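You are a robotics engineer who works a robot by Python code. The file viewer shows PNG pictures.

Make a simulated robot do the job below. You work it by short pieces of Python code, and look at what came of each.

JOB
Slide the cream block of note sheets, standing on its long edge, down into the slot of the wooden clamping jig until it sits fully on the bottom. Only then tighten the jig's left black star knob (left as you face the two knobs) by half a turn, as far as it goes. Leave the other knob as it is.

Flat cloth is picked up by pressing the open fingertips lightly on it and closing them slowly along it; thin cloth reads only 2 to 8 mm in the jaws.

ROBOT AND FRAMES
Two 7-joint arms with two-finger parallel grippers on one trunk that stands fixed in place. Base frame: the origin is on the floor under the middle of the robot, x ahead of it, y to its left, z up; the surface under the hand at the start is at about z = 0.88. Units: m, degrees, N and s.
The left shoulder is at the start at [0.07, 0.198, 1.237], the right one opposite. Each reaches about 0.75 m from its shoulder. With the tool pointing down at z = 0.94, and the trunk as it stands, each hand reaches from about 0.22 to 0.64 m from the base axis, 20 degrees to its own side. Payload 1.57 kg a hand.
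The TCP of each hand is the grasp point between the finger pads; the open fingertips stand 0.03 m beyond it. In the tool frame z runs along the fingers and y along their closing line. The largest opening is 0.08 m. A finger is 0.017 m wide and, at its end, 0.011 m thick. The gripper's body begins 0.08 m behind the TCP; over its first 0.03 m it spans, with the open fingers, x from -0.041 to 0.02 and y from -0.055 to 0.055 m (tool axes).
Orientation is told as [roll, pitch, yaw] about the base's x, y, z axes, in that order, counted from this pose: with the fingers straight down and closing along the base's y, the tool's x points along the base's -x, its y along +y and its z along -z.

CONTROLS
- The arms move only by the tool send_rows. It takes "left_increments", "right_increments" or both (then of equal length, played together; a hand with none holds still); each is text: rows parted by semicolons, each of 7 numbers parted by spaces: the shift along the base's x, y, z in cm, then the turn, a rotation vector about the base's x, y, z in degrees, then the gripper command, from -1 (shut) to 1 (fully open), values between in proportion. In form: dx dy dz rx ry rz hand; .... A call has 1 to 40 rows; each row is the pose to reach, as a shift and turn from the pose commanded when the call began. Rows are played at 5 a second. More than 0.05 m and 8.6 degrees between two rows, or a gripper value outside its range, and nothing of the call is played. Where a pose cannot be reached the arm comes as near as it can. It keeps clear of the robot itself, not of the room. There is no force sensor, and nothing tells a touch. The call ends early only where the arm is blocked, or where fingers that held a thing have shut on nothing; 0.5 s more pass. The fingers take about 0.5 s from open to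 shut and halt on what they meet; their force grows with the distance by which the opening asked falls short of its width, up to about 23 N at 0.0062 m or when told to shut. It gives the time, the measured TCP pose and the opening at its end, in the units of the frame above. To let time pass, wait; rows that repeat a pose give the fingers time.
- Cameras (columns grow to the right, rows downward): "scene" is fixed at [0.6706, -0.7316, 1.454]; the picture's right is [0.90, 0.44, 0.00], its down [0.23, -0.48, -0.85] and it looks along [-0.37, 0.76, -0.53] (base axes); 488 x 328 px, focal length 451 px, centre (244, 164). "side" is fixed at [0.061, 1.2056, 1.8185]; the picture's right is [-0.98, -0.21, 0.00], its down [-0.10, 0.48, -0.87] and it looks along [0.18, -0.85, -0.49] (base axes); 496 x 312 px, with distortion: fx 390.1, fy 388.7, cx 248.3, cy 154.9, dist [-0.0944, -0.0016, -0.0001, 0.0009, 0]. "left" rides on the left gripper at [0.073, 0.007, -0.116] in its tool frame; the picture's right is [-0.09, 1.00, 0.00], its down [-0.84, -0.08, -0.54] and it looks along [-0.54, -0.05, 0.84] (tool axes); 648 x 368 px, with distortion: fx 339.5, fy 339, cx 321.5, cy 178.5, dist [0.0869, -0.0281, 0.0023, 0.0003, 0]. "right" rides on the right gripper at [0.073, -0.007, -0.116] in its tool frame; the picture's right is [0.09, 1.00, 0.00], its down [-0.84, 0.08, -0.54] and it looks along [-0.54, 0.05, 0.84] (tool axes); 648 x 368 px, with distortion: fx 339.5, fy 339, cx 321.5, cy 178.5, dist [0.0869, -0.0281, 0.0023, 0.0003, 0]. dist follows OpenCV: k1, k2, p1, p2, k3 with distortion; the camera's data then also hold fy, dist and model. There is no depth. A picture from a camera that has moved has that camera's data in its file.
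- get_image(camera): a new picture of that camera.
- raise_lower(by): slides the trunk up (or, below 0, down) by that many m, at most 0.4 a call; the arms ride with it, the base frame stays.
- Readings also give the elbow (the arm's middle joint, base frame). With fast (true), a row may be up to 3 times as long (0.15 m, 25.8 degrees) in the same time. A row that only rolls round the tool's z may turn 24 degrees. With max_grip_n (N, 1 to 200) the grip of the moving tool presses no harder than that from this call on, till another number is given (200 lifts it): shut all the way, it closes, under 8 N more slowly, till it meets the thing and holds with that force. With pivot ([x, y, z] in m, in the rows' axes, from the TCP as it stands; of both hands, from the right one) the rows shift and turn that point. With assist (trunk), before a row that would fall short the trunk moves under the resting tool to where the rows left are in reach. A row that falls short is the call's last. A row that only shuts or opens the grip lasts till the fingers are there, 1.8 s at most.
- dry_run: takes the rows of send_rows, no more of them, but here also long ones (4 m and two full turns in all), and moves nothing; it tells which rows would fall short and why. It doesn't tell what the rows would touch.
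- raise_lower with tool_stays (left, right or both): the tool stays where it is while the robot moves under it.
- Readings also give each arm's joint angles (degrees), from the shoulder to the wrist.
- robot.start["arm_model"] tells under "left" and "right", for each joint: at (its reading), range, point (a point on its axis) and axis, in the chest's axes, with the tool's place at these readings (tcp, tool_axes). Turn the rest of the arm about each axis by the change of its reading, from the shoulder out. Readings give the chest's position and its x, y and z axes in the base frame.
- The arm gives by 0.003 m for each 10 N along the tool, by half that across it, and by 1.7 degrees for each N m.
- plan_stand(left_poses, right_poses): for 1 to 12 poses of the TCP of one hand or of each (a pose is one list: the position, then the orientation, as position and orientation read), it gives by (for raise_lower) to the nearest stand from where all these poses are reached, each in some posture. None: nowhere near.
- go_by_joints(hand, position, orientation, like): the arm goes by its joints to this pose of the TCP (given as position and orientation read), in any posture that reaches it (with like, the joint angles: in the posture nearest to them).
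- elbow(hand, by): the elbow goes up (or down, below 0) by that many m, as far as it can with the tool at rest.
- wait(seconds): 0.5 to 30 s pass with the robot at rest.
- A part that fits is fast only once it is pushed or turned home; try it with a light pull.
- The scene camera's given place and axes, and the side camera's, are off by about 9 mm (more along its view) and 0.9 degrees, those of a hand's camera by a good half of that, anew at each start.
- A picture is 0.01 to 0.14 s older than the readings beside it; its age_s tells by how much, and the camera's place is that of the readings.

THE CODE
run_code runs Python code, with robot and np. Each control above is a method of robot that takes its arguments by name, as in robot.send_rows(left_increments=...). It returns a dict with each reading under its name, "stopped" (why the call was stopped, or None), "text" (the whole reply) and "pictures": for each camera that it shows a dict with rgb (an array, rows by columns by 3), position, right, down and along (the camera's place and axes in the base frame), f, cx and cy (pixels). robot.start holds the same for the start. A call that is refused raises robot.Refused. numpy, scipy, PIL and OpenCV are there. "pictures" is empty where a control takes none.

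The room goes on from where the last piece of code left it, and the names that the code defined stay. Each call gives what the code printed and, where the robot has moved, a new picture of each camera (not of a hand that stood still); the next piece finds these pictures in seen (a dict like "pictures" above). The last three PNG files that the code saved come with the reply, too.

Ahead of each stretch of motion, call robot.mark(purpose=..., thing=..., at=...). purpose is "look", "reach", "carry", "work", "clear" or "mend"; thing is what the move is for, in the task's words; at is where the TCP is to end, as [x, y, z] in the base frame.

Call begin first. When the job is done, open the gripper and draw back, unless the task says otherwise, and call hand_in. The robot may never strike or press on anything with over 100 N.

Request:
begin()

```text
The code runs in /workdir/runs/start0.
clock: 0.0
left_position: [0.476, 0.0068, 1.2174]
left_orientation: [0.1, 0.2, 0.1]
left_grip_width: 0.0798
left_joint angles: [103.0, 11.9, -69.0, 79.2, 99.0, -115.2, 71.6]
left_elbow: [0.3108, 0.2248, 1.304]
right_position: [0.4343, -0.3211, 1.1717]
right_orientation: [0.0, 0.0, 0.1]
right_grip_width: 0.0802
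right_joint angles: [95.1, 69.1, -67.6, 107.1, 100.3, -115.2, 40.5]
right_elbow: [0.1813, -0.4223, 1.2582]
trunk travel left (down, up): [-0.811, 0.129]
chest position: [0.0034, -0.0015, 1.2367]
chest axes: [[1.0, 0.0004, -0.0028], [-0.0004, 1.0, 0.0011], [0.0028, -0.0011, 1.0]]
at 0 s; pictures: scene, right, left, side
```

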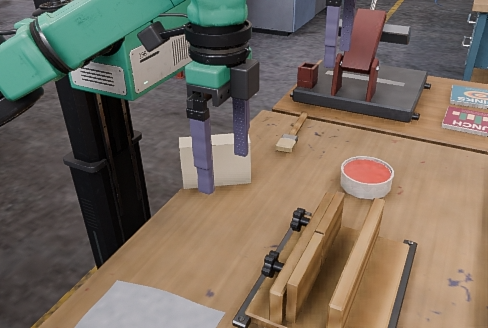

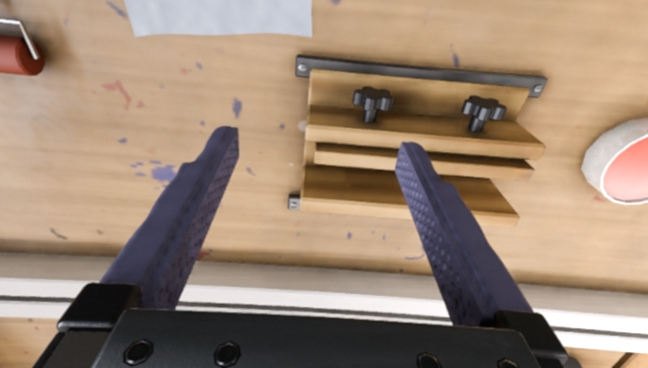

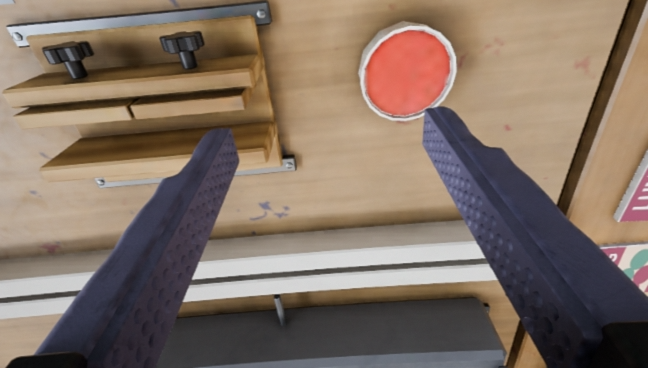

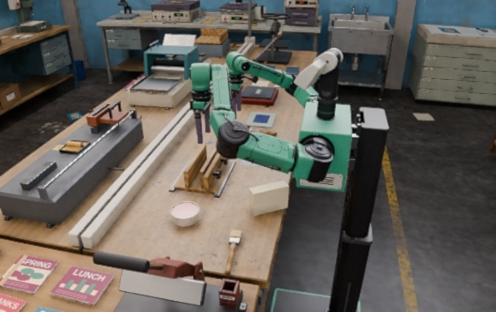

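```python
from PIL import Image
import cv2, json
S=robot.start
print(S.keys())
for k,p in S['pictures'].items():
    print(k,{a:(b if a!='rgb' else b.shape) for a,b in p.items()})
print(S['arm_model'])
def up(p,name,box=None,s=3):
    im=Image.fromarray(p['rgb'].astype(np.uint8))
    if box: im=im.crop(box)
    im=im.resize((int(im.width*s),int(im.height*s)),Image.BICUBIC); im.save(name)
up(S['pictures']['scene'],'a.png')
up(S['pictures']['side'],'b.png',(140,100,330,260),7)
up(S['pictures']['right'],'c.png',(270,20,600,260),4)
```

```text
dict_keys(['stopped', 'text', 'clock', 'left_position', 'left_orientation', 'left_grip_width', 'left_joint angles', 'left_elbow', 'right_position', 'right_orientation', 'right_grip_width', 'right_joint angles', 'right_elbow', 'trunk travel left (down, up)', 'chest position', 'chest axes', 'pictures', 'arm_model'])
scene {'position': array([ 0.6706, -0.7316,  1.454 ]), 'right': array([0.8987, 0.4386, 0.    ]), 'down': array([ 0.2322, -0.4757, -0.8484]), 'along': array([-0.3721,  0.7625, -0.5293]), 'f': 450.6, 'cx': 244.0, 'cy': 164.0, 'age_s': 0.075, 'rgb': (328, 488, 3)}
right {'position': array([ 0.361 , -0.3292,  1.2886]), 'right': array([-9.410e-02,  9.955e-01, -1.000e-04]), 'down': array([0.8365, 0.0791, 0.5422]), 'along': array([ 0.5398,  0.051 , -0.8402]), 'f': 339.5, 'cx': 321.5, 'cy': 178.5, 'fy': 339.0, 'dist': array([ 0.0869, -0.0281,  0.0023,  0.0003,  0.    ]), 'model': 'radial', 'age_s': 0.021, 'rgb': (368, 648, 3)}
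left {'position': array([0.4034, 0.0136, 1.3327]), 'right': array([8.96e-02, 9.96e-01, 9.00e-04]), 'down': array([ 0.8376, -0.0758,  0.5409]), 'along': array([ 0.5389, -0.0477, -0.841 ]), 'f': 339.5, 'cx': 321.5, 'cy': 178.5, 'fy': 339.0, 'dist': array([ 0.0869, -0.0281,  0.0023,  0.0003,  0.    ]), 'model': 'radial', 'age_s': 0.047, 'rgb': (368, 648, 3)}
side {'position': array([0.061 , 1.2056, 1.8185]), 'right': array([-0.9774, -0.2115,  0.    ]), 'down': array([-0.1041,  0.4809, -0.8706]), 'along': array([ 0.1841, -0.8509, -0.4921]), 'f': 390.1, 'cx': 248.3, 'cy': 154.9, 'fy': 388.7, 'dist': array([-0.0944, -0.0016, -0.0001,  0.0009,  0.    ]), 'model': 'radial', 'age_s': 0.086, 'rgb': (312, 496, 3)}
{'left': {'at': [103.01, 11.94, -69.0, 79.15, 98.97, -115.25, 71.64], 'range': [[-66.0, 170.0], [-23.0, 147.0], [-147.0, 147.0], [2.0, 144.0], [-164.0, 164.0], [-115.0, 115.0], [-172.0, 172.0]], 'point': [[0.0665, 0.1349, 0.0003], [0.0665, 0.1997, 0.0003], [0.1379, 0.2153, 0.017], [0.3075, 0.2261, 0.0668], [0.3588, 0.1583, 0.11], [0.4684, 0.0101, 0.1933], [0.4686, 0.0101, 0.1383]], 'axis': [[0.0, -1.0, 0.0011], [-0.2278, 0.0011, 0.9737], [-0.9526, -0.2072, -0.2227], [0.2849, -0.3515, -0.8918], [-0.2838, 0.8577, -0.4288], [-0.9488, -0.3158, -0.0037], [-0.0043, 0.0012, 1.0]], 'slides': [False, False, False, False, False, False, False], 'tcp': [0.4693, 0.0099, -0.0167], 'tool_axes': [[-1.0, -0.001, -0.0043], [-0.001, 1.0, -0.0012], [0.0043, -0.0012, -1.0]]}, 'right': {'at': [95.08, 69.14, -67.62, 107.07, 100.28, -115.22, 40.46], 'range': [[-66.0, 170.0], [-23.0, 147.0], [-147.0, 147.0], [2.0, 144.0], [-164.0, 164.0], [-115.0, 115.0], [-172.0, 172.0]], 'point': [[0.0665, -0.1321, 0.0006], [0.0665, -0.197, 0.0007], [0.0931, -0.267, 0.0032], [0.1781, -0.4213, 0.0218], [0.2567,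 -0.3896, 0.0655], [0.427, -0.3189, 0.1487], [0.4272, -0.3191, 0.0937]], 'axis': [[0.0, -1.0, 0.0011], [0.0914, -0.0011, -0.9958], [0.3545, -0.9344, 0.0336], [-0.4388, -0.1346, 0.8884], [0.6853, 0.5894, 0.4278], [0.6502, -0.7597, 0.0052], [0.0048, -0.0027, -1.0]], 'slides': [False, False, False, False, False, False, False], 'tcp': [0.428, -0.3195, -0.0613], 'tool_axes': [[-1.0, -0.0018, -0.0048], [-0.0018, 1.0, -0.0027], [0.0048, -0.0027, -1.0]]}}
at 0 s; pictures: a.png, b.png, c.png
```

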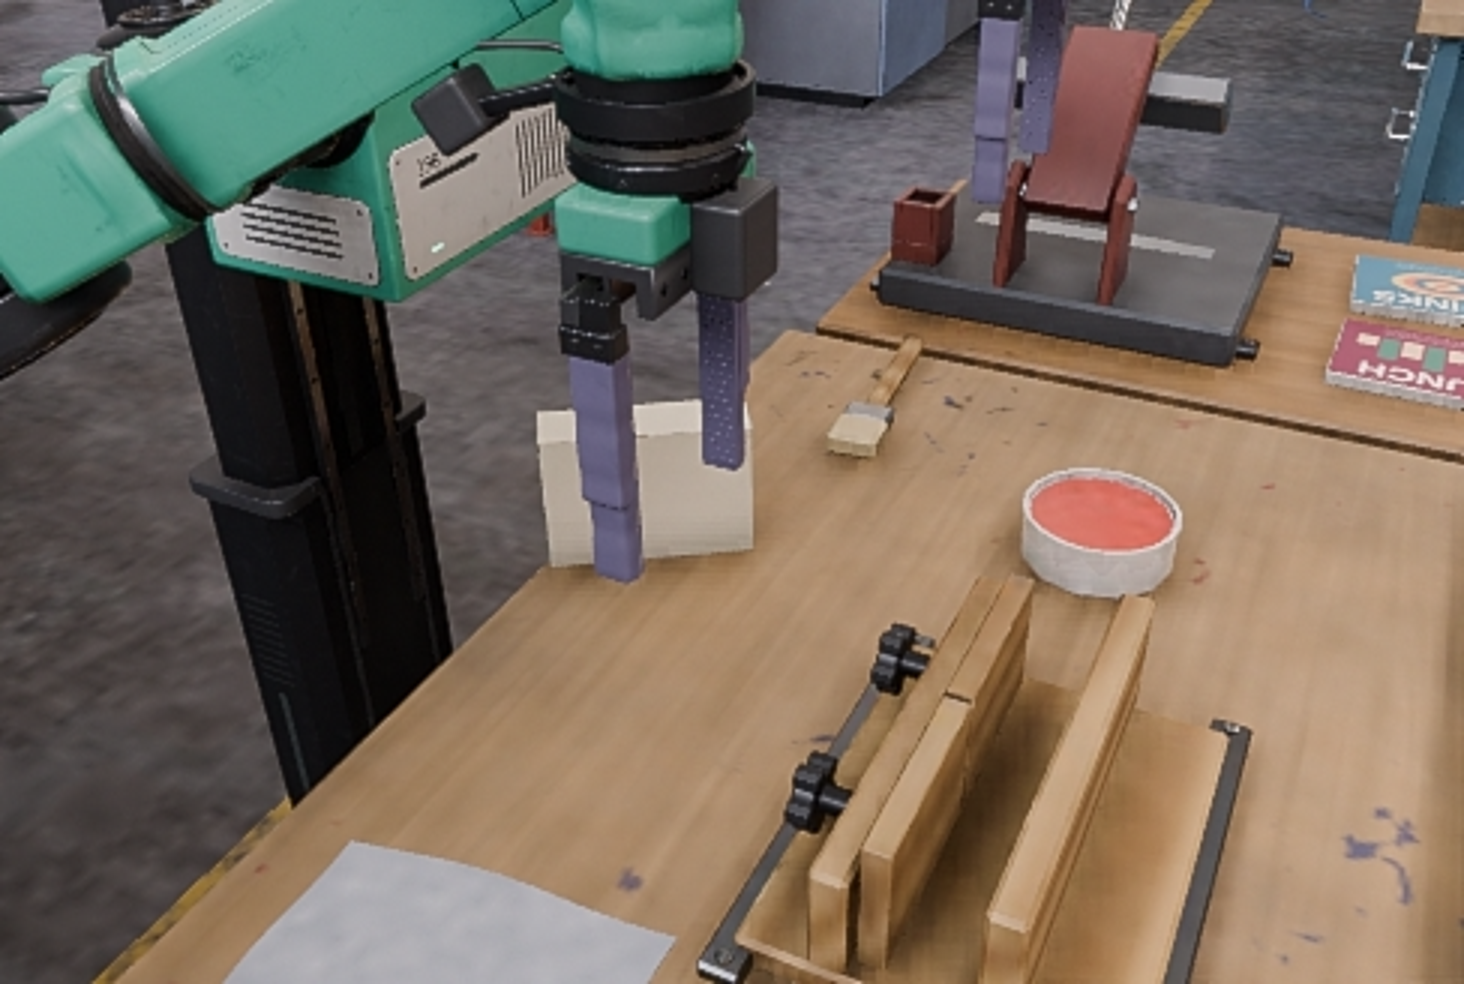

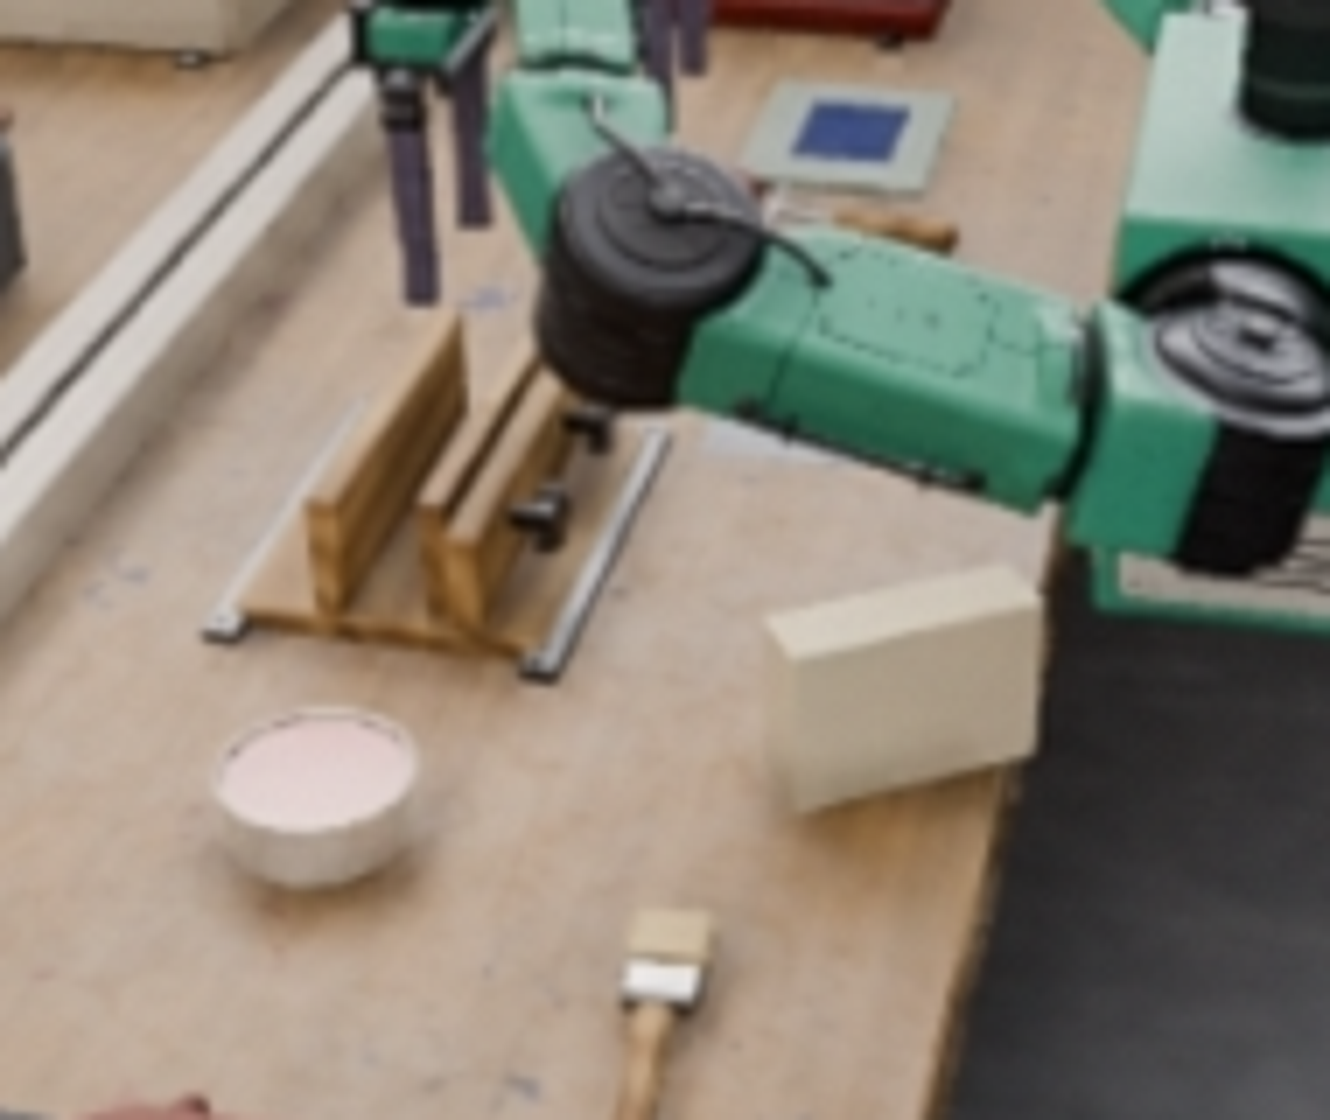

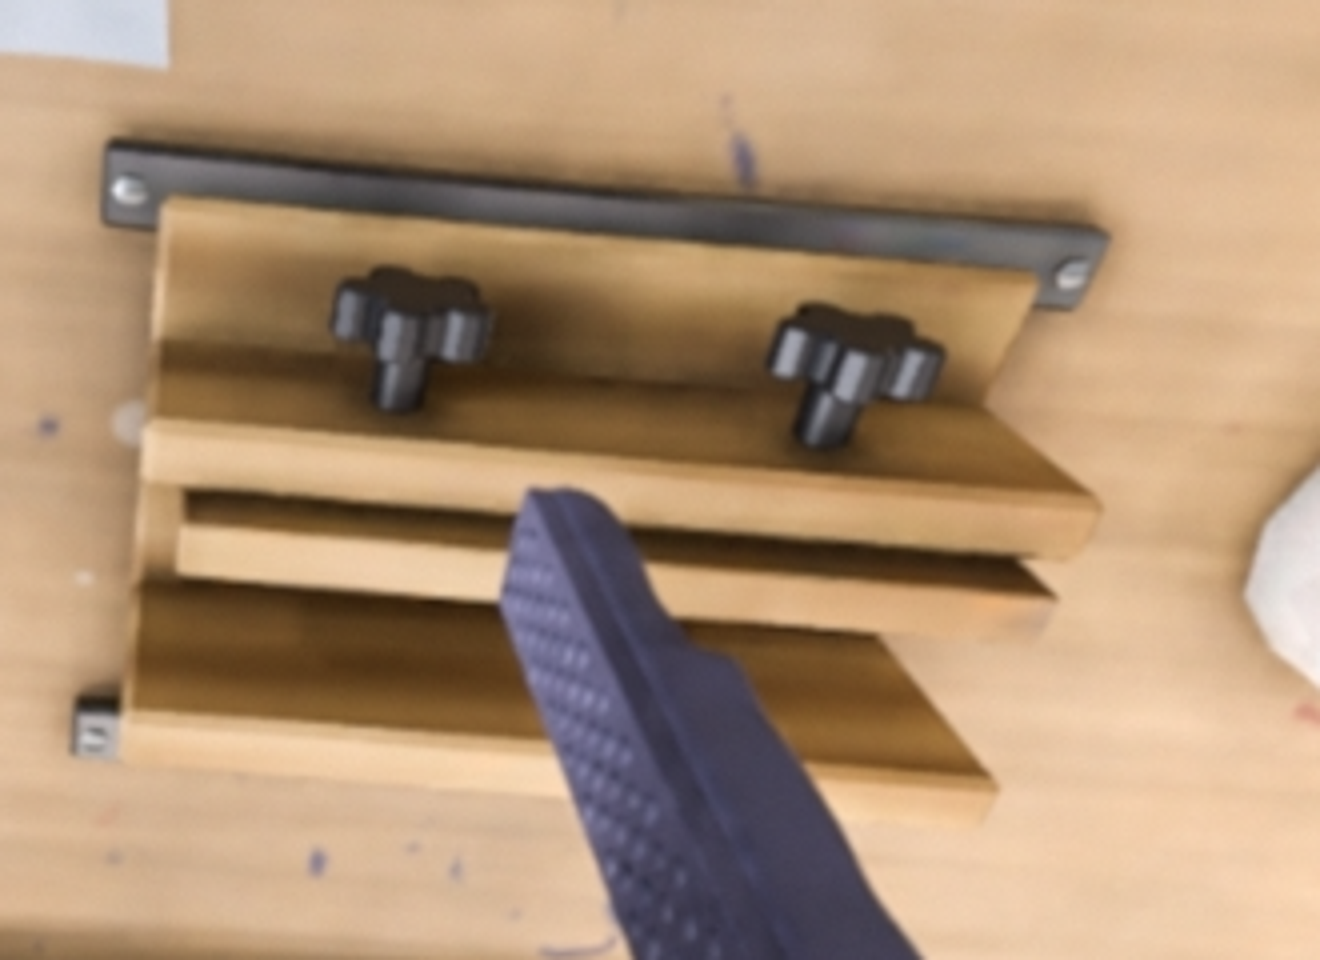

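```python
up(S['pictures']['left'],'a.png',(0,0,320,220),4)
up(S['pictures']['scene'],'b.png',(220,170,440,328),6)
up(S['pictures']['scene'],'c.png',(165,115,275,205),10)
```

```text
at 0 s; pictures: a.png, b.png, c.png
```

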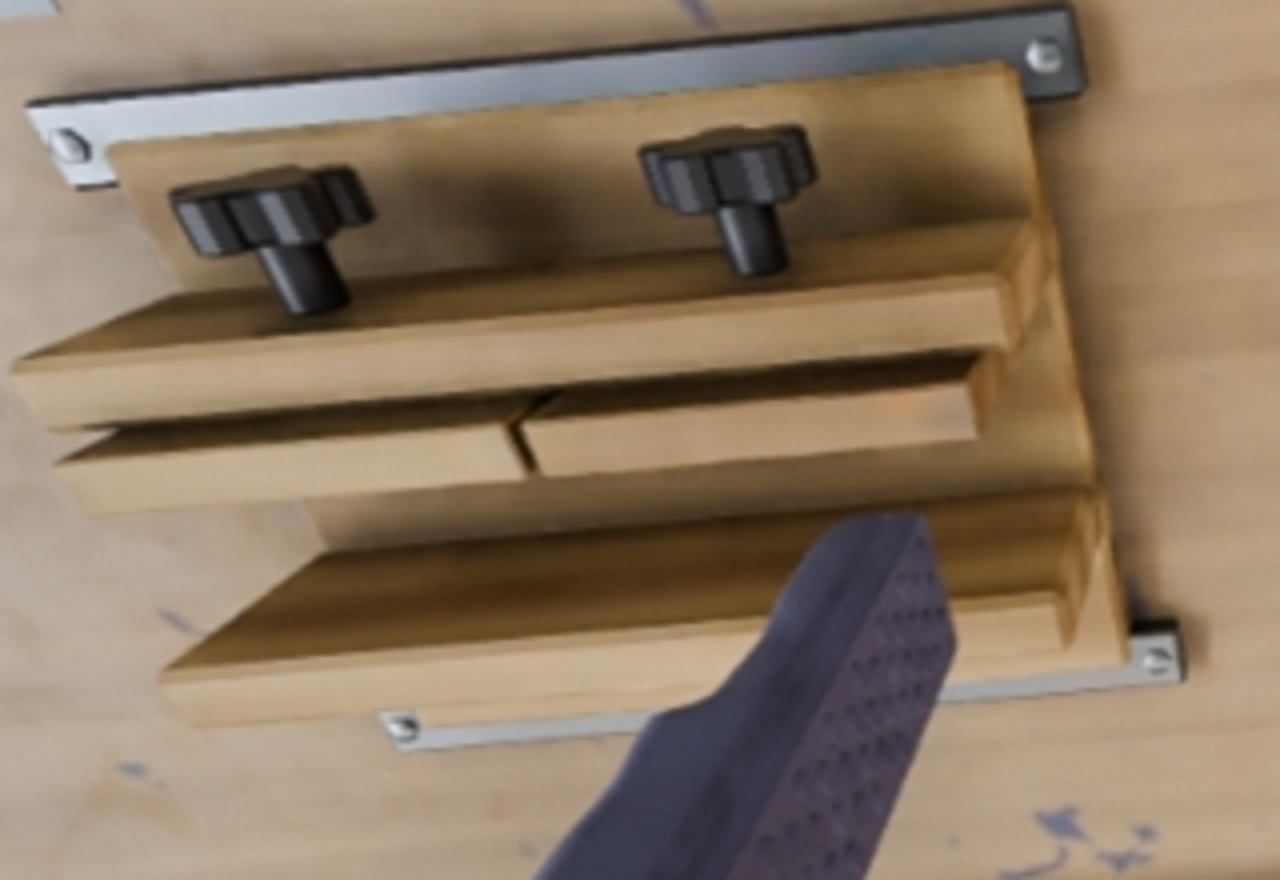

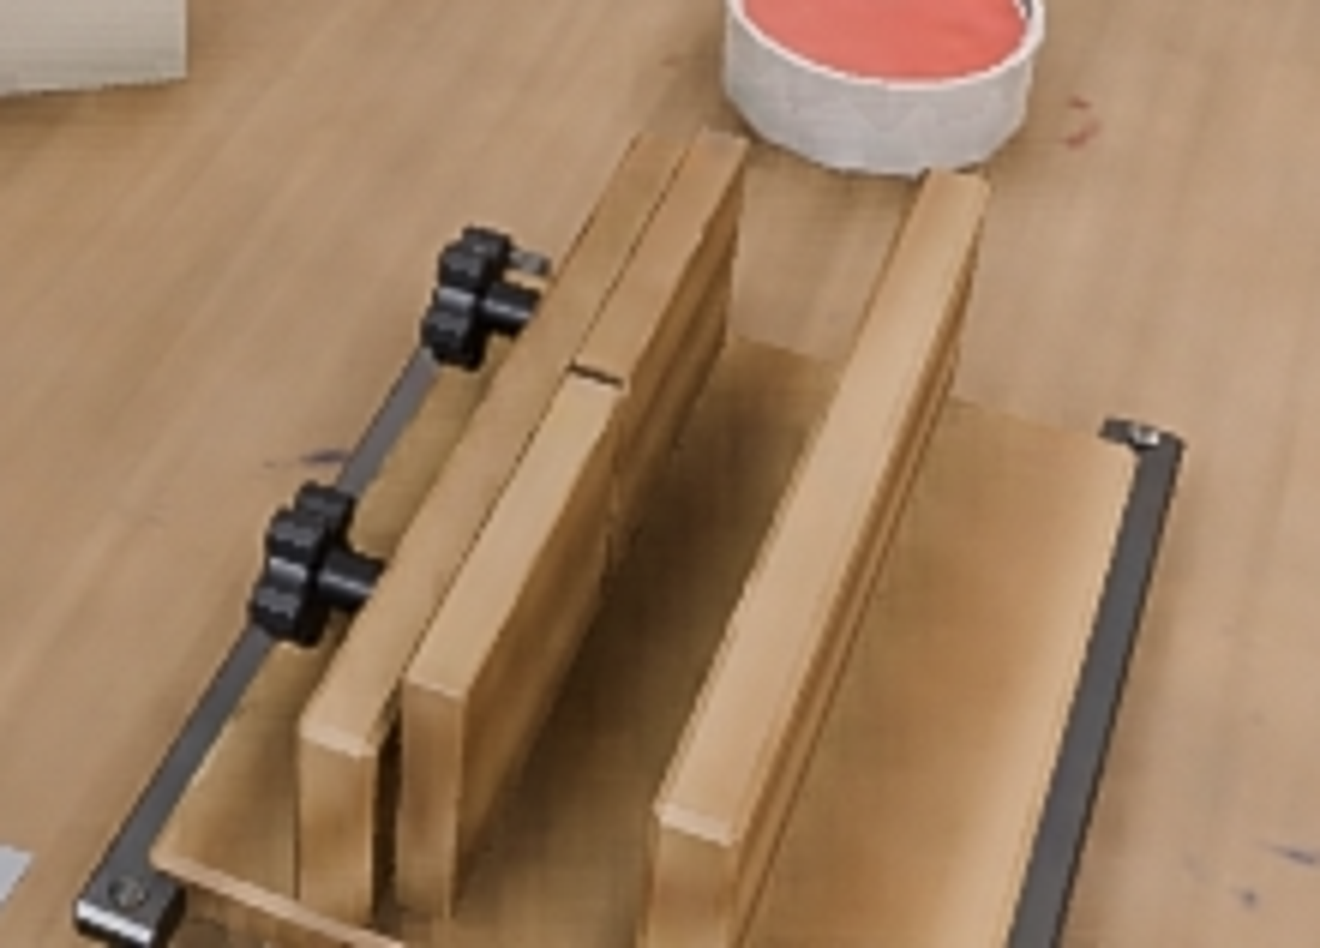

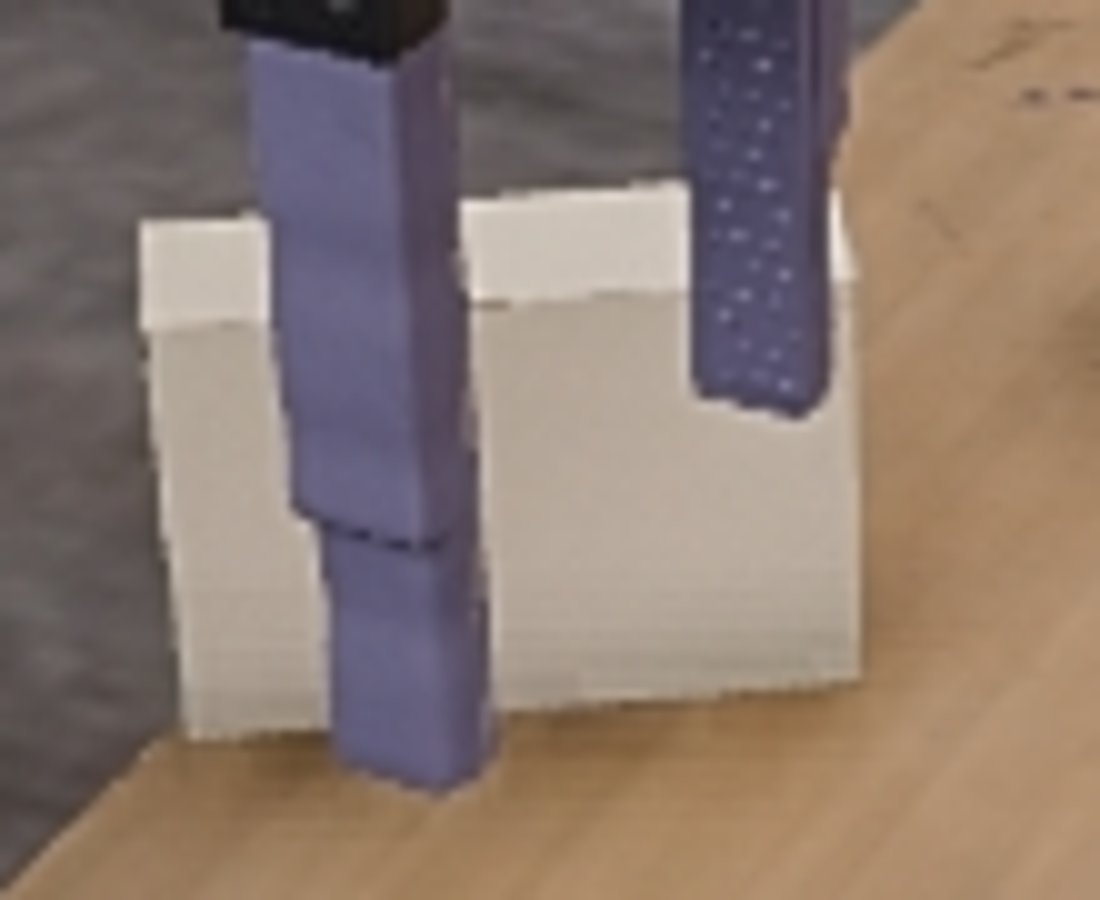

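```python
from scipy.spatial.transform import Rotation as Rot
from scipy.optimize import least_squares
np.set_printoptions(precision=4,suppress=True,linewidth=160)
def camR(p):
    R=np.array([p['right'],p['down'],p['along']]).T
    U,_,Vt=np.linalg.svd(R); return U@Vt
def Kd(p):
    return np.array([[p['f'],0,p['cx']],[0,p.get('fy',p['f']),p['cy']],[0,0,1.]]), np.array(p.get('dist',np.zeros(5)),float)
def pose(p,c=None):
    R=camR(p); t=np.array(p['position'],float)
    if c is not None:
        t=t+R@c[:3]; R=R@Rot.from_rotvec(c[3:]).as_matrix()
    return R,t
def proj(p,X,c=None):
    R,t=pose(p,c); K,d=Kd(p)
    Y=(np.atleast_2d(X)-t)@R
    x=Y[:,0]/Y[:,2]; y=Y[:,1]/Y[:,2]; r2=x*x+y*y
    g=1+d[0]*r2+d[1]*r2**2+d[4]*r2**3
    xd=x*g+2*d[2]*x*y+d[3]*(r2+2*x*x); yd=y*g+d[2]*(r2+2*y*y)+2*d[3]*x*y
    return np.c_[K[0,0]*xd+K[0,2],K[1,1]*yd+K[1,2]]
def ray(p,uv,c=None):
    R,t=pose(p,c); K,d=Kd(p)
    n=cv2.undistortPoints(np.array([[uv]],float),K,d)[0,0]
    v=R@np.array([n[0],n[1],1]); return t,v/np.linalg.norm(v)
def onz(p,uv,z,c=None):
    t,v=ray(p,uv,c); return t+v*(z-t[2])/v[2]
def tri(rays):
    A=np.zeros((3,3));b=np.zeros(3)
    for t,v in rays:
        M=np.eye(3)-np.outer(v,v);A+=M;b+=M@t
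    return np.linalg.solve(A,b)
P0=S['pictures']
views={'L0':('left',P0['left']),'R0':('right',P0['right']),'C0':('scene',P0['scene']),'S0':('side',P0['side'])}
obs=[]
def add(v,x0,y0,s,**pts):
    for k,(u,w) in pts.items(): obs.append((v,k,np.array([x0+u/s,y0+w/s])))
add('L0',0,0,4,sFR=(68,146),sFL=(1043,55),sBL=(1157,660),sBR=(402,727),fRf=(12,367),fRb=(50,430),fLf=(1001,280),fLb=(1010,348),pRf=(56,464),pRb=(92,516),pLf=(966,381),pLb=(977,437),gf=(512,424),gb=(533,474),bRf=(160,676),bRb=(185,727),bLf=(1058,594),bLb=(1066,648))
add('R0',270,20,4,sFR=(129,189),sFL=(1071,274),sBR=(95,738),fRf=(146,424),fRb=(140,482),fLf=(1101,500),fLb=(1072,558),pRf=(181,522),pRb=(177,574),pLf=(1058,598),pLb=(1030,640),bRf=(128,712),bRb=(122,762),bLf=(1000,784),bLb=(975,826))
add('C0',220,170,6,sFR=(127,890),sBL=(1143,435),sFL=(528,262),fRf=(302,735),fRb=(375,750),fLf=(640,130),pRf=(405,680),pRb=(465,697),pLf=(703,128),pLb=(750,140),gf=(570,369),gb=(625,382),bRf=(655,808),bRb=(738,832),bLf=(930,172),bLb=(990,182))
add('S0',140,100,7,sBL=(225,620),sFL=(540,660),sFR=(655,435),bLb=(305,500),bLf=(333,505),pLb=(420,503),pLf=(443,507),fLb=(443,540),fLf=(473,545),k_pm=(765,622),k_pp=(797,657),k_mp=(1040,600),k_mm=(1005,565))
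add('C0',165,115,10,k_mp=(140,222),k_mm=(146,330),k_pm=(858,278),k_pp=(836,172))
cams=['left','right','scene','side']
def BA(verbose=True):
    names=sorted({k for _,k,_ in obs if sum(o[1]==k for o in obs)>1})
    X0=np.array([tri([ray(views[v][1],uv) for v,k,uv in obs if k==n]) for n in names])
    def res(x):
        C={c:x[6*i:6*i+6] for i,c in enumerate(cams)}; X=dict(zip(names,x[24:].reshape(-1,3)))
        r=[(proj(views[v][1],X[k],C[views[v][0]])[0]-uv)/0.6 for v,k,uv in obs if k in X]
        for c in cams:
            s=0.55 if c in('left','right') else 1
            r.append(C[c]/(s*np.array([.005,.005,.008,.009,.009,.009])))
        return np.concatenate(r)
    o=least_squares(res,np.r_[np.zeros(24),X0.ravel()],loss='soft_l1',f_scale=2,x_scale=0.01)
    C={c:o.x[6*i:6*i+6] for i,c in enumerate(cams)}; X=dict(zip(names,o.x[24:].reshape(-1,3)))
    if verbose:
        for c in cams: print(c,C[c][:3]*1000,np.degrees(C[c][3:]))
        for n in names: print(n,X[n],[(v,np.round(proj(views[v][1],X[k],C[views[v][0]])[0]-uv,1).tolist()) for v,k,uv in obs if k==n])
    return C,X
C,X=BA()
for uv in [(187,742),(862,680)]: print(onz(P0['scene'],(165+uv[0]/10,115+uv[1]/10),0.88,C['scene']))
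for uv in [(803,812),(1035,755)]: print(onz(P0['side'],(140+uv[0]/7,100+uv[1]/7),0.88,C['side']))
```

```text
left [-1.9086  0.8461 10.9861] [-0.3681 -0.0388  0.5646]
right [  2.0379  -0.6227 -12.8903] [ 0.1001  0.3046 -0.088 ]
scene [1.7716 1.8024 1.1391] [-0.525  -1.04    0.1644]
side [ 0.8438 -0.39   -3.1471] [ 0.3628  0.1453 -0.2751]
bLb [ 0.6036 -0.0706  0.9799] [('L0', [0.1, -0.2]), ('R0', [-0.1, 0.4]), ('C0', [-0.2, 0.1]), ('S0', [0.2, 0.2])]
bLf [ 0.5869 -0.0698  0.979 ] [('L0', [0.1, 0.3]), ('R0', [-0.3, -0.4]), ('C0', [0.1, -0.6]), ('S0', [-0.0, 0.2])]
bRb [ 0.6047 -0.3271  0.9801] [('L0', [0.2, 0.1]), ('R0', [-0.1, 0.0]), ('C0', [-0.3, -0.0])]
bRf [ 0.5876 -0.3265  0.9782] [('L0', [-0.2, -0.5]), ('R0', [-0.0, -0.0]), ('C0', [0.8, -0.1])]
fLb [ 0.5192 -0.0712  0.9653] [('L0', [0.1, -0.3]), ('R0', [-0.1, 0.3]), ('S0', [0.3, -0.2])]
fLf [ 0.5017 -0.0703  0.9643] [('L0', [-0.3, -0.4]), ('R0', [0.4, 0.3]), ('C0', [0.3, 0.8]), ('S0', [-0.0, -0.0])]
fRb [ 0.5205 -0.3278  0.9634] [('L0', [-0.0, 0.3]), ('R0', [0.5, 0.1]), ('C0', [-0.7, 0.4])]
fRf [ 0.5036 -0.3283  0.9618] [('L0', [0.1, 0.1]), ('R0', [-0.3, -0.2]), ('C0', [0.1, -0.3])]
gb [ 0.5371 -0.1992  0.9805] [('L0', [0.1, 0.1]), ('C0', [-0.2, 0.0])]
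gf [ 0.5232 -0.1993  0.9798] [('L0', [-0.1, -0.2]), ('C0', [0.4, -0.0])]
k_mm [ 0.1917 -0.0836  0.9865] [('S0', [0.2, -0.1]), ('C0', [0.1, 0.0])]
k_mp [ 0.1676 -0.0493  0.9887] [('S0', [0.3, -0.1]), ('C0', [0.2, 0.1])]
k_pm [0.3123 0.0006 0.9851] [('S0', [0.1, -0.0]), ('C0', [0.0, 0.0])]
k_pp [0.2895 0.035  0.9882] [('S0', [-0.4, 0.1]), ('C0', [-0.2, -0.1])]
pLb [ 0.5374 -0.082   0.9802] [('L0', [-0.3, -0.1]), ('R0', [0.4, 0.1]), ('C0', [0.2, 0.6]), ('S0', [-0.1, 0.2])]
pLf [ 0.5227 -0.0813  0.9804] [('L0', [-0.1, 0.5]), ('R0', [0.2, -0.6]), ('C0', [0.1, 0.1]), ('S0', [-0.0, 0.1])]
pRb [ 0.5389 -0.3163  0.9792] [('L0', [-0.1, 0.0]), ('R0', [0.1, -0.3]), ('C0', [0.4, 0.0])]
pRf [ 0.524  -0.3169  0.9785] [('L0', [0.1, -0.4]), ('R0', [-0.3, 0.3]), ('C0', [0.1, -0.2])]
sBL [ 0.6594 -0.0586  0.8959] [('L0', [-0.0, -0.1]), ('C0', [0.0, -0.0]), ('S0', [-0.3, -0.2])]
sBR [ 0.6612 -0.3374  0.8946] [('L0', [-0.0, 0.2]), ('R0', [0.1, -0.2])]
sFL [ 0.4609 -0.0601  0.8947] [('L0', [0.4, 0.8]), ('R0', [-0.3, -0.3]), ('C0', [-2.5, -0.6]), ('S0', [-0.1, 0.2])]
sFR [ 0.4612 -0.3383  0.8941] [('L0', [0.1, -0.2]), ('R0', [-0.0, 0.2]), ('C0', [-0.2, 0.1]), ('S0', [-0.1, -0.4])]
[ 0.1886 -0.0803  0.88  ]
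[0.3106 0.0049 0.88  ]
[0.2845 0.0278 0.88  ]
[ 0.1657 -0.0522  0.88  ]
at 0 s; pictures: none, as the robot has not moved
```

```python
up(P0['left'],'a.png',(180,90,480,200),5)
up(P0['right'],'b.png',(180,100,480,210),5)
for h in ['left','right']:
    p=P0[h]; T=np.array(S[h+'_position'])
    for sy in(-1,1):
        for sx in(-1,1):
            print(h,sy,sx,(proj(p,T+[sx*.0085,sy*.04,-.03],C[h])[0]-[180,90 if h=='left' else 100])*5)
```

```text
left -1 -1 [254.2247 179.9726]
left -1 1 [300.0007 349.4162]
left 1 -1 [1188.3644   91.2102]
left 1 1 [1176.8612  270.8869]
right -1 -1 [297.0003 120.0398]
right -1 1 [302.5946 269.969 ]
right 1 -1 [1088.629   190.5379]
right 1 1 [1053.5373  333.0358]
at 0 s; pictures: a.png, b.png
```

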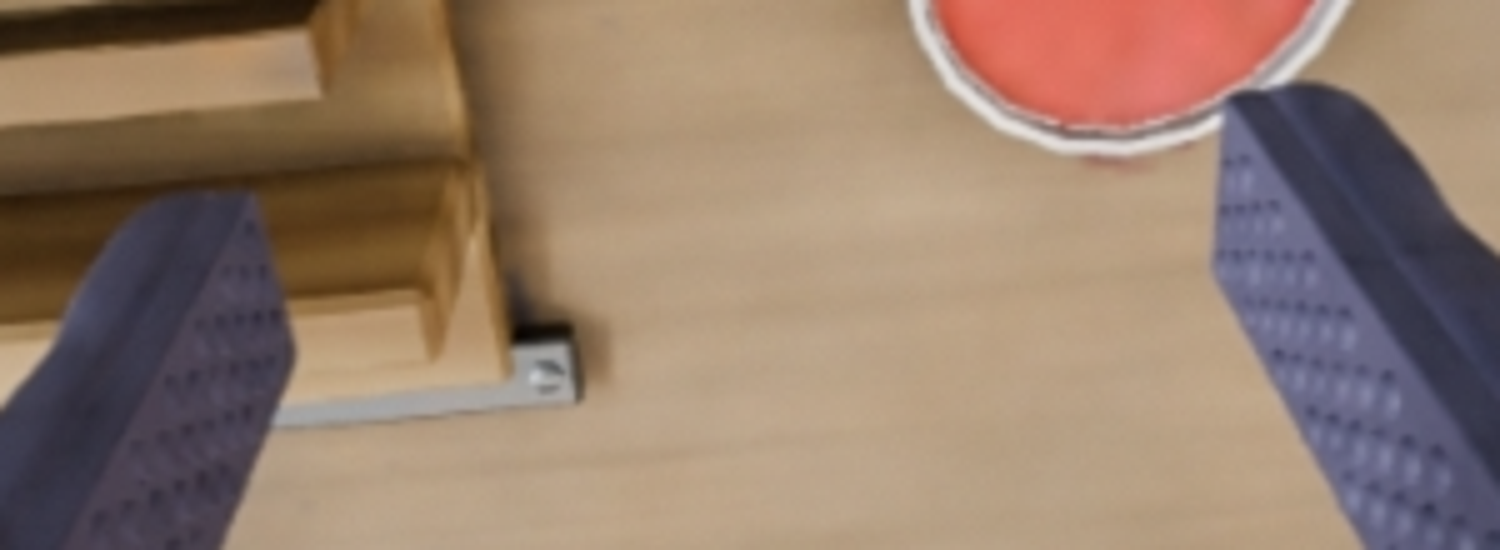

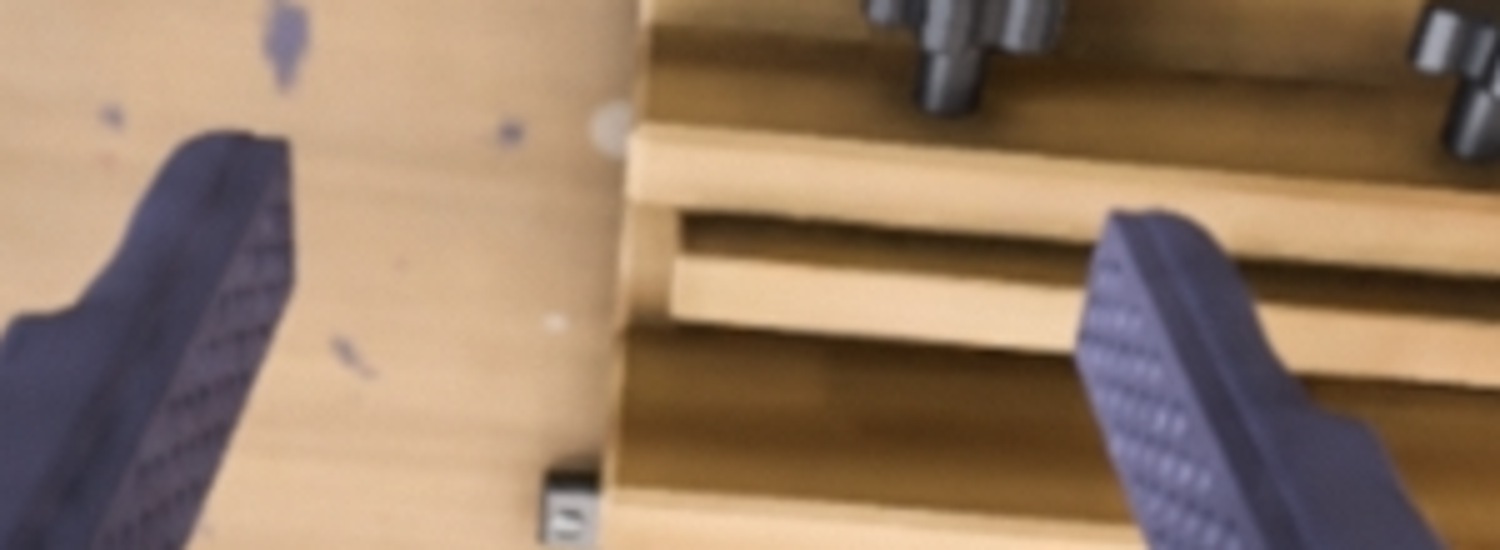

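```python
R0=np.diag([-1.,1,-1])
def toolR(o): return Rot.from_euler('xyz',o,degrees=True).as_matrix()@R0
def toolpt(st,h,p): return np.array(st[h+'_position'])+toolR(st[h+'_orientation'])@np.array(p)
known=[]
def addk(v,x0,y0,s,X,uv): known.append((v,np.array(X),np.array([x0+uv[0]/s,y0+uv[1]/s])))
for (sy,sx),a,b in zip([(-1,-1),(-1,1),(1,-1),(1,1)],[(252,193),(296,358),(1226,93),(1213,268)],[(289,138),(296,288),(1111,210),(1076,355)]):
    addk('L0',180,90,5,toolpt(S,'left',[-sx*.0085,sy*.04,.03]),a)
    addk('R0',180,100,5,toolpt(S,'right',[-sx*.0085,sy*.04,.03]),b)
addk('C0',165,115,10,toolpt(S,'right',[0,.04,.03]),(755,407))
addk('C0',0,0,3,toolpt(S,'left',[0,.04,.03]),(1035,151))
addk('S0',140,100,7,toolpt(S,'left',[0,-.04,.03]),(475,226))
def BA(verbose=True):
    names=sorted({k for _,k,_ in obs if sum(o[1]==k for o in obs)>1})
    X0=np.array([tri([ray(views[v][1],uv) for v,k,uv in obs if k==n]) for n in names])
    def res(x):
        C={c:x[6*i:6*i+6] for i,c in enumerate(cams)}; X=dict(zip(names,x[24:].reshape(-1,3)))
        r=[(proj(views[v][1],X[k],C[views[v][0]])[0]-uv)/0.6 for v,k,uv in obs if k in X]
        r+=[(proj(views[v][1],Xk,C[views[v][0]])[0]-uv)/1.0 for v,Xk,uv in known]
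        for c in cams:
            s=0.6 if c in('left','right') else 1
            r.append(C[c]/(s*np.array([.005,.005,.015,.009,.009,.009])))
        return np.concatenate(r)
    o=least_squares(res,np.r_[np.zeros(24),X0.ravel()],loss='soft_l1',f_scale=2,x_scale=0.01)
    C={c:o.x[6*i:6*i+6] for i,c in enumerate(cams)}; X=dict(zip(names,o.x[24:].reshape(-1,3)))
    if verbose:
        for c in cams: print(c,C[c][:3]*1000,np.degrees(C[c][3:]))
        for n in names: print(n,X[n],[(v,np.round(proj(views[v][1],X[k],C[views[v][0]])[0]-uv,1).tolist()) for v,k,uv in obs if k==n])
        print([(v,np.round(proj(views[v][1],Xk,C[views[v][0]])[0]-uv,1).tolist()) for v,Xk,uv in known])
    return C,X
add('L0',0,0,4,knL=(728,168),knR=(272,208))
add('R0',270,20,4,knL=(856,353),knR=(412,315))
add('C0',220,170,6,knL=(467,297),knR=(302,563))
add('S0',140,100,7,knL=(549,515))
C,X=BA()
```

```text
left [-2.5002 -0.0667 16.6482] [-0.2098 -0.2992  0.6588]
right [ 0.5672 -3.1624 -7.4693] [0.0708 0.5271 0.0182]
scene [0.9249 1.7561 4.8082] [-0.6946 -0.9836  0.305 ]
side [0.4496 0.3634 1.2657] [ 0.2936  0.1881 -0.0608]
bLb [ 0.6029 -0.0722  0.9774] [('L0', [0.1, -0.1]), ('R0', [-0.0, 0.5]), ('C0', [-0.4, 0.2]), ('S0', [0.2, 0.2])]
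bLf [ 0.5862 -0.0714  0.9765] [('L0', [0.1, 0.3]), ('R0', [-0.2, -0.3]), ('C0', [-0.1, -0.5]), ('S0', [0.0, 0.2])]
bRb [ 0.6033 -0.327   0.9776] [('L0', [0.2, 0.2]), ('R0', [-0.1, 0.2]), ('C0', [-0.5, 0.0])]
bRf [ 0.5862 -0.3264  0.9758] [('L0', [-0.2, -0.5]), ('R0', [-0.0, 0.1]), ('C0', [0.5, -0.0])]
fLb [ 0.5191 -0.0727  0.9626] [('L0', [0.1, -0.4]), ('R0', [-0.2, 0.4]), ('S0', [0.2, -0.2])]
fLf [ 0.5017 -0.0718  0.9616] [('L0', [-0.3, -0.5]), ('R0', [0.4, 0.5]), ('C0', [0.4, 1.0]), ('S0', [-0.1, -0.1])]
fRb [ 0.5196 -0.3276  0.9613] [('L0', [-0.1, 0.3]), ('R0', [0.5, 0.1]), ('C0', [-0.7, 0.4])]
fRf [ 0.5028 -0.3281  0.9597] [('L0', [0.1, 0.1]), ('R0', [-0.2, -0.3]), ('C0', [0.2, -0.2])]
gb [ 0.5365 -0.1997  0.9783] [('L0', [0.1, 0.1]), ('C0', [-0.2, 0.0])]
gf [ 0.5227 -0.1997  0.9776] [('L0', [-0.1, -0.2]), ('C0', [0.4, -0.0])]
k_mm [ 0.1917 -0.0829  0.9833] [('S0', [0.2, -0.1]), ('C0', [0.1, 0.0])]
k_mp [ 0.1678 -0.0487  0.9855] [('S0', [0.2, -0.1]), ('C0', [0.1, 0.0])]
k_pm [0.3125 0.0003 0.9821] [('S0', [-0.0, 0.0]), ('C0', [-0.0, -0.0])]
k_pp [0.2899 0.0345 0.9851] [('S0', [-0.5, 0.1]), ('C0', [-0.3, -0.1])]
knL [ 0.4734 -0.1397  0.9408] [('L0', [-0.1, 0.0]), ('R0', [-0.3, -0.2]), ('C0', [0.6, -0.7]), ('S0', [0.5, 0.7])]
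knR [ 0.4737 -0.259   0.9391] [('L0', [-0.2, 0.0]), ('R0', [0.1, -0.3]), ('C0', [0.8, 0.1])]
pLb [ 0.5371 -0.0835  0.9775] [('L0', [-0.3, -0.2]), ('R0', [0.5, 0.2]), ('C0', [0.2, 0.8]), ('S0', [-0.1, 0.1])]
pLf [ 0.5226 -0.0827  0.9778] [('L0', [-0.2, 0.4]), ('R0', [0.3, -0.4]), ('C0', [0.1, 0.3]), ('S0', [-0.1, -0.0])]
pRb [ 0.5379 -0.3162  0.9768] [('L0', [-0.2, 0.0]), ('R0', [0.2, -0.2]), ('C0', [0.4, 0.1])]
pRf [ 0.5231 -0.3168  0.9762] [('L0', [0.0, -0.4]), ('R0', [-0.1, 0.4]), ('C0', [0.1, -0.0])]
sBL [ 0.6584 -0.0607  0.8936] [('L0', [0.1, 0.1]), ('C0', [-0.2, 0.1]), ('S0', [-0.1, -0.2])]
sBR [ 0.6583 -0.3368  0.8938] [('L0', [-0.0, 0.2]), ('R0', [0.1, -0.2])]
sFL [ 0.4611 -0.0616  0.8927] [('L0', [0.5, 0.6]), ('R0', [-0.3, -0.2]), ('C0', [-2.4, -0.6]), ('S0', [-0.1, -0.0])]
sFR [ 0.4607 -0.338   0.8925] [('L0', [0.2, -0.0]), ('R0', [-0.2, -0.1]), ('C0', [0.0, -0.1]), ('S0', [-0.2, -0.7])]
[('L0', [-0.0, -1.4]), ('R0', [0.5, -0.1]), ('L0', [0.9, 0.6]), ('R0', [0.3, 0.7]), ('L0', [-0.3, -0.6]), ('R0', [-0.4, -0.5]), ('L0', [-0.3, 1.8]), ('R0', [-0.8, -0.3]), ('C0', [-0.8, -1.7]), ('C0', [-0.3, -0.4]), ('S0', [0.2, 0.3])]
at 0 s; pictures: none, as the robot has not moved
```

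```python
add('L0',0,0,4,baFR=(108,147),baFL=(1012,65),baBL=(1126,662),wR=(325,553),wL=(1092,487),uR=(182,293),uL=(1030,219))
add('R0',270,20,4,baFR=(165,200),baFL=(1040,275),wR=(143,581),uR=(162,342),uL=(988,406))
add('C0',220,170,6,baFR=(155,855),baBL=(1135,450))
C,X=BA(False)
for k in ['baFR','baFL','baBL','wR','uR','uL']: print(k,X[k])
st=S
def rows_to(st,h,poses,start=None):
    p0=np.array(st[h+'_position']) if start is None else np.array(start[0]); Rs=toolR(st[h+'_orientation']) if start is None else start[1]
    out=[]
    for p,R,g in poses:
        d=(np.array(p)-p0)*100; rv=Rot.from_matrix(R@Rs.T).as_rotvec(degrees=True)
        out.append(' '.join(f'{v:.3f}' for v in [*d,*rv,g]))
    return '; '.join(out)
B=np.array([0.2405,-0.0242])
ps=[([*B,1.07],toolR([0,0,34.4]),1),([*B,0.994],toolR([0,0,34.4]),1),([*B,1.06],toolR([0,0,34.4]),1),([0.38,-0.17,1.12],toolR([0,0,65]),1),([0.5617,-0.1995,1.12],toolR([0,0,90]),1),([0.5617,-0.1995,1.012],toolR([0,0,90]),1)]
print(robot.dry_run(right_increments=rows_to(st,'right',ps))['text'])
def knobR(phi,tilt=0):
    Rm=np.array([[0,0,1.],[0,-1,0],[1,0,0]]).T  # x up, y -y, z +x
    return Rot.from_euler('x',phi,degrees=True).as_matrix()@Rot.from_euler('y',tilt,degrees=True).as_matrix()@Rm
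def eul(R): return Rot.from_matrix(R@R0.T).as_euler('xyz',degrees=True)
for h in ['left','right']:
  for tilt in (0.5,15):
    pp=[[0.458,-0.14,0.94,*eul(knobR(f,tilt))] for f in (-100,-45,0,45,100)]
    print(h,tilt,robot.plan_stand(**{h+'_poses':[[float(v) for v in q] for q in pp]})['text'])
```

```text
baFR [ 0.4624 -0.3271  0.8934]
baFL [ 0.4621 -0.0708  0.8941]
baBL [ 0.6575 -0.0716  0.8956]
wR [ 0.5861 -0.3246  0.9005]
uR [ 0.502  -0.3248  0.8994]
uL [ 0.501  -0.073   0.9011]
right hand would fall short: row 1, 2 (row 1: joint 1, 4 at its end (1 is at the shoulder); short by 0.104 m and 10.0 degrees; another posture of the arm reaches the last pose; with assist the robot looks for a place from which the rows are in reach)
left 0.5 by: -0.2
left 15 by: -0.3
right 0.5 by: -0.1
right 15 by: 0.0
at 0 s; pictures: scene, side
```

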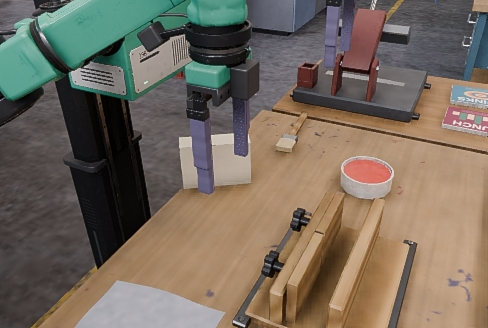

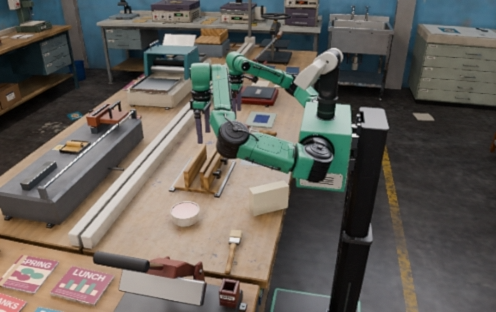

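```python
AM=S['arm_model']
CH=np.array(S['chest position']); CA=np.array(S['chest axes']).T
def fk(h,q,dz=0,full=False):
    m=AM[h]; R=np.eye(3); t=np.zeros(3); pts=[];axs=[]
    for i in range(7):
        a=np.array(m['axis'][i]); a=a/np.linalg.norm(a); p=np.array(m['point'][i])
        pts.append(R@p+t); axs.append(R@a)
        Ri=Rot.from_rotvec(a*np.radians(q[i]-m['at'][i])).as_matrix()
        t=t+R@(p-Ri@p); R=R@Ri
    P=CH+[0,0,dz]+CA@(R@np.array(m['tcp'])+t); Rt=CA@R@np.array(m['tool_axes']).T
    if full: return P,Rt,np.array([CH+[0,0,dz]+CA@p for p in pts]),np.array([CA@a for a in axs])
    return P,Rt
def ik(h,p,R,q0,dz=0,w=1e-4):
    rg=np.array(AM[h]['range']); q0=np.clip(q0,rg[:,0]+.01,rg[:,1]-.01)
    def r(q):
        P,Rt=fk(h,q,dz); return np.r_[(P-p)*10,Rot.from_matrix(Rt@R.T).as_rotvec(),w*(q-q0)]
    o=least_squares(r,q0,bounds=(rg[:,0],rg[:,1]),max_nfev=60)
    return o.x,np.linalg.norm(o.fun[:6])
def sols(h,p,R,dz=0,n=12):
    rg=np.array(AM[h]['range']); rng=np.random.default_rng(0); out=[]
    for i in range(n):
        q0=np.array(S[h+'_joint angles']) if i==0 else rng.uniform(rg[:,0],rg[:,1])
        q,e=ik(h,np.array(p),R,q0,dz)
        if e<0.01 or i==0: print(h,dz,np.round(q),round(e,3),fk(h,q,dz,True)[2][3])
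print(fk('right',S['right_joint angles'],0,True))
for z in (1.06,0.994):
    print(z); sols('right',[*B,z],toolR([0,0,34.4]))
```

```text
(array([ 0.4315, -0.3203,  1.1741]), array([[-1.    , -0.0028,  0.0028],
       [-0.0028,  1.    , -0.0013],
       [-0.0028, -0.0013, -1.    ]]), array([[ 0.07  , -0.1336,  1.237 ],
       [ 0.07  , -0.1985,  1.237 ],
       [ 0.0967, -0.2684,  1.2394],
       [ 0.1819, -0.4227,  1.2576],
       [ 0.2605, -0.3909,  1.3012],
       [ 0.4309, -0.32  ,  1.3841],
       [ 0.431 , -0.3201,  1.3291]]), array([[ 0.0004, -1.    ,  0.    ],
       [ 0.089 ,  0.    , -0.996 ],
       [ 0.3556, -0.9341,  0.0318],
       [-0.4368, -0.1361,  0.8892],
       [ 0.6852,  0.5901,  0.4269],
       [ 0.6515, -0.7586,  0.0028],
       [ 0.0028, -0.0013, -1.    ]]))
1.06
right 0 [ 168.    6. -119.  144.  158.  -38.   44.] 0.001 [ 0.135  -0.2014  1.4798]
right 0 [  88.   31.  -81.  127.  -87.   97. -119.] 0.0 [ 0.2988 -0.3024  1.2314]
right 0 [ 121.   30. -109.  127.  -70.   72. -124.] 0.0 [ 0.2718 -0.2987  1.3485]
right 0 [ 170.    4. -119.  143.  162.  -37.   41.] 0.0 [ 0.1269 -0.1934  1.4818]
0.994
right 0 [  55.   27.  -76.  144.   74. -115.   76.] 0.111 [ 0.266  -0.2877  1.1073]
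right 0 [  78.   32.  -87.  127. -100.   93. -120.] 0.0 [ 0.2927 -0.3061  1.1919]
at 0 s; pictures: none, as the robot has not moved
```

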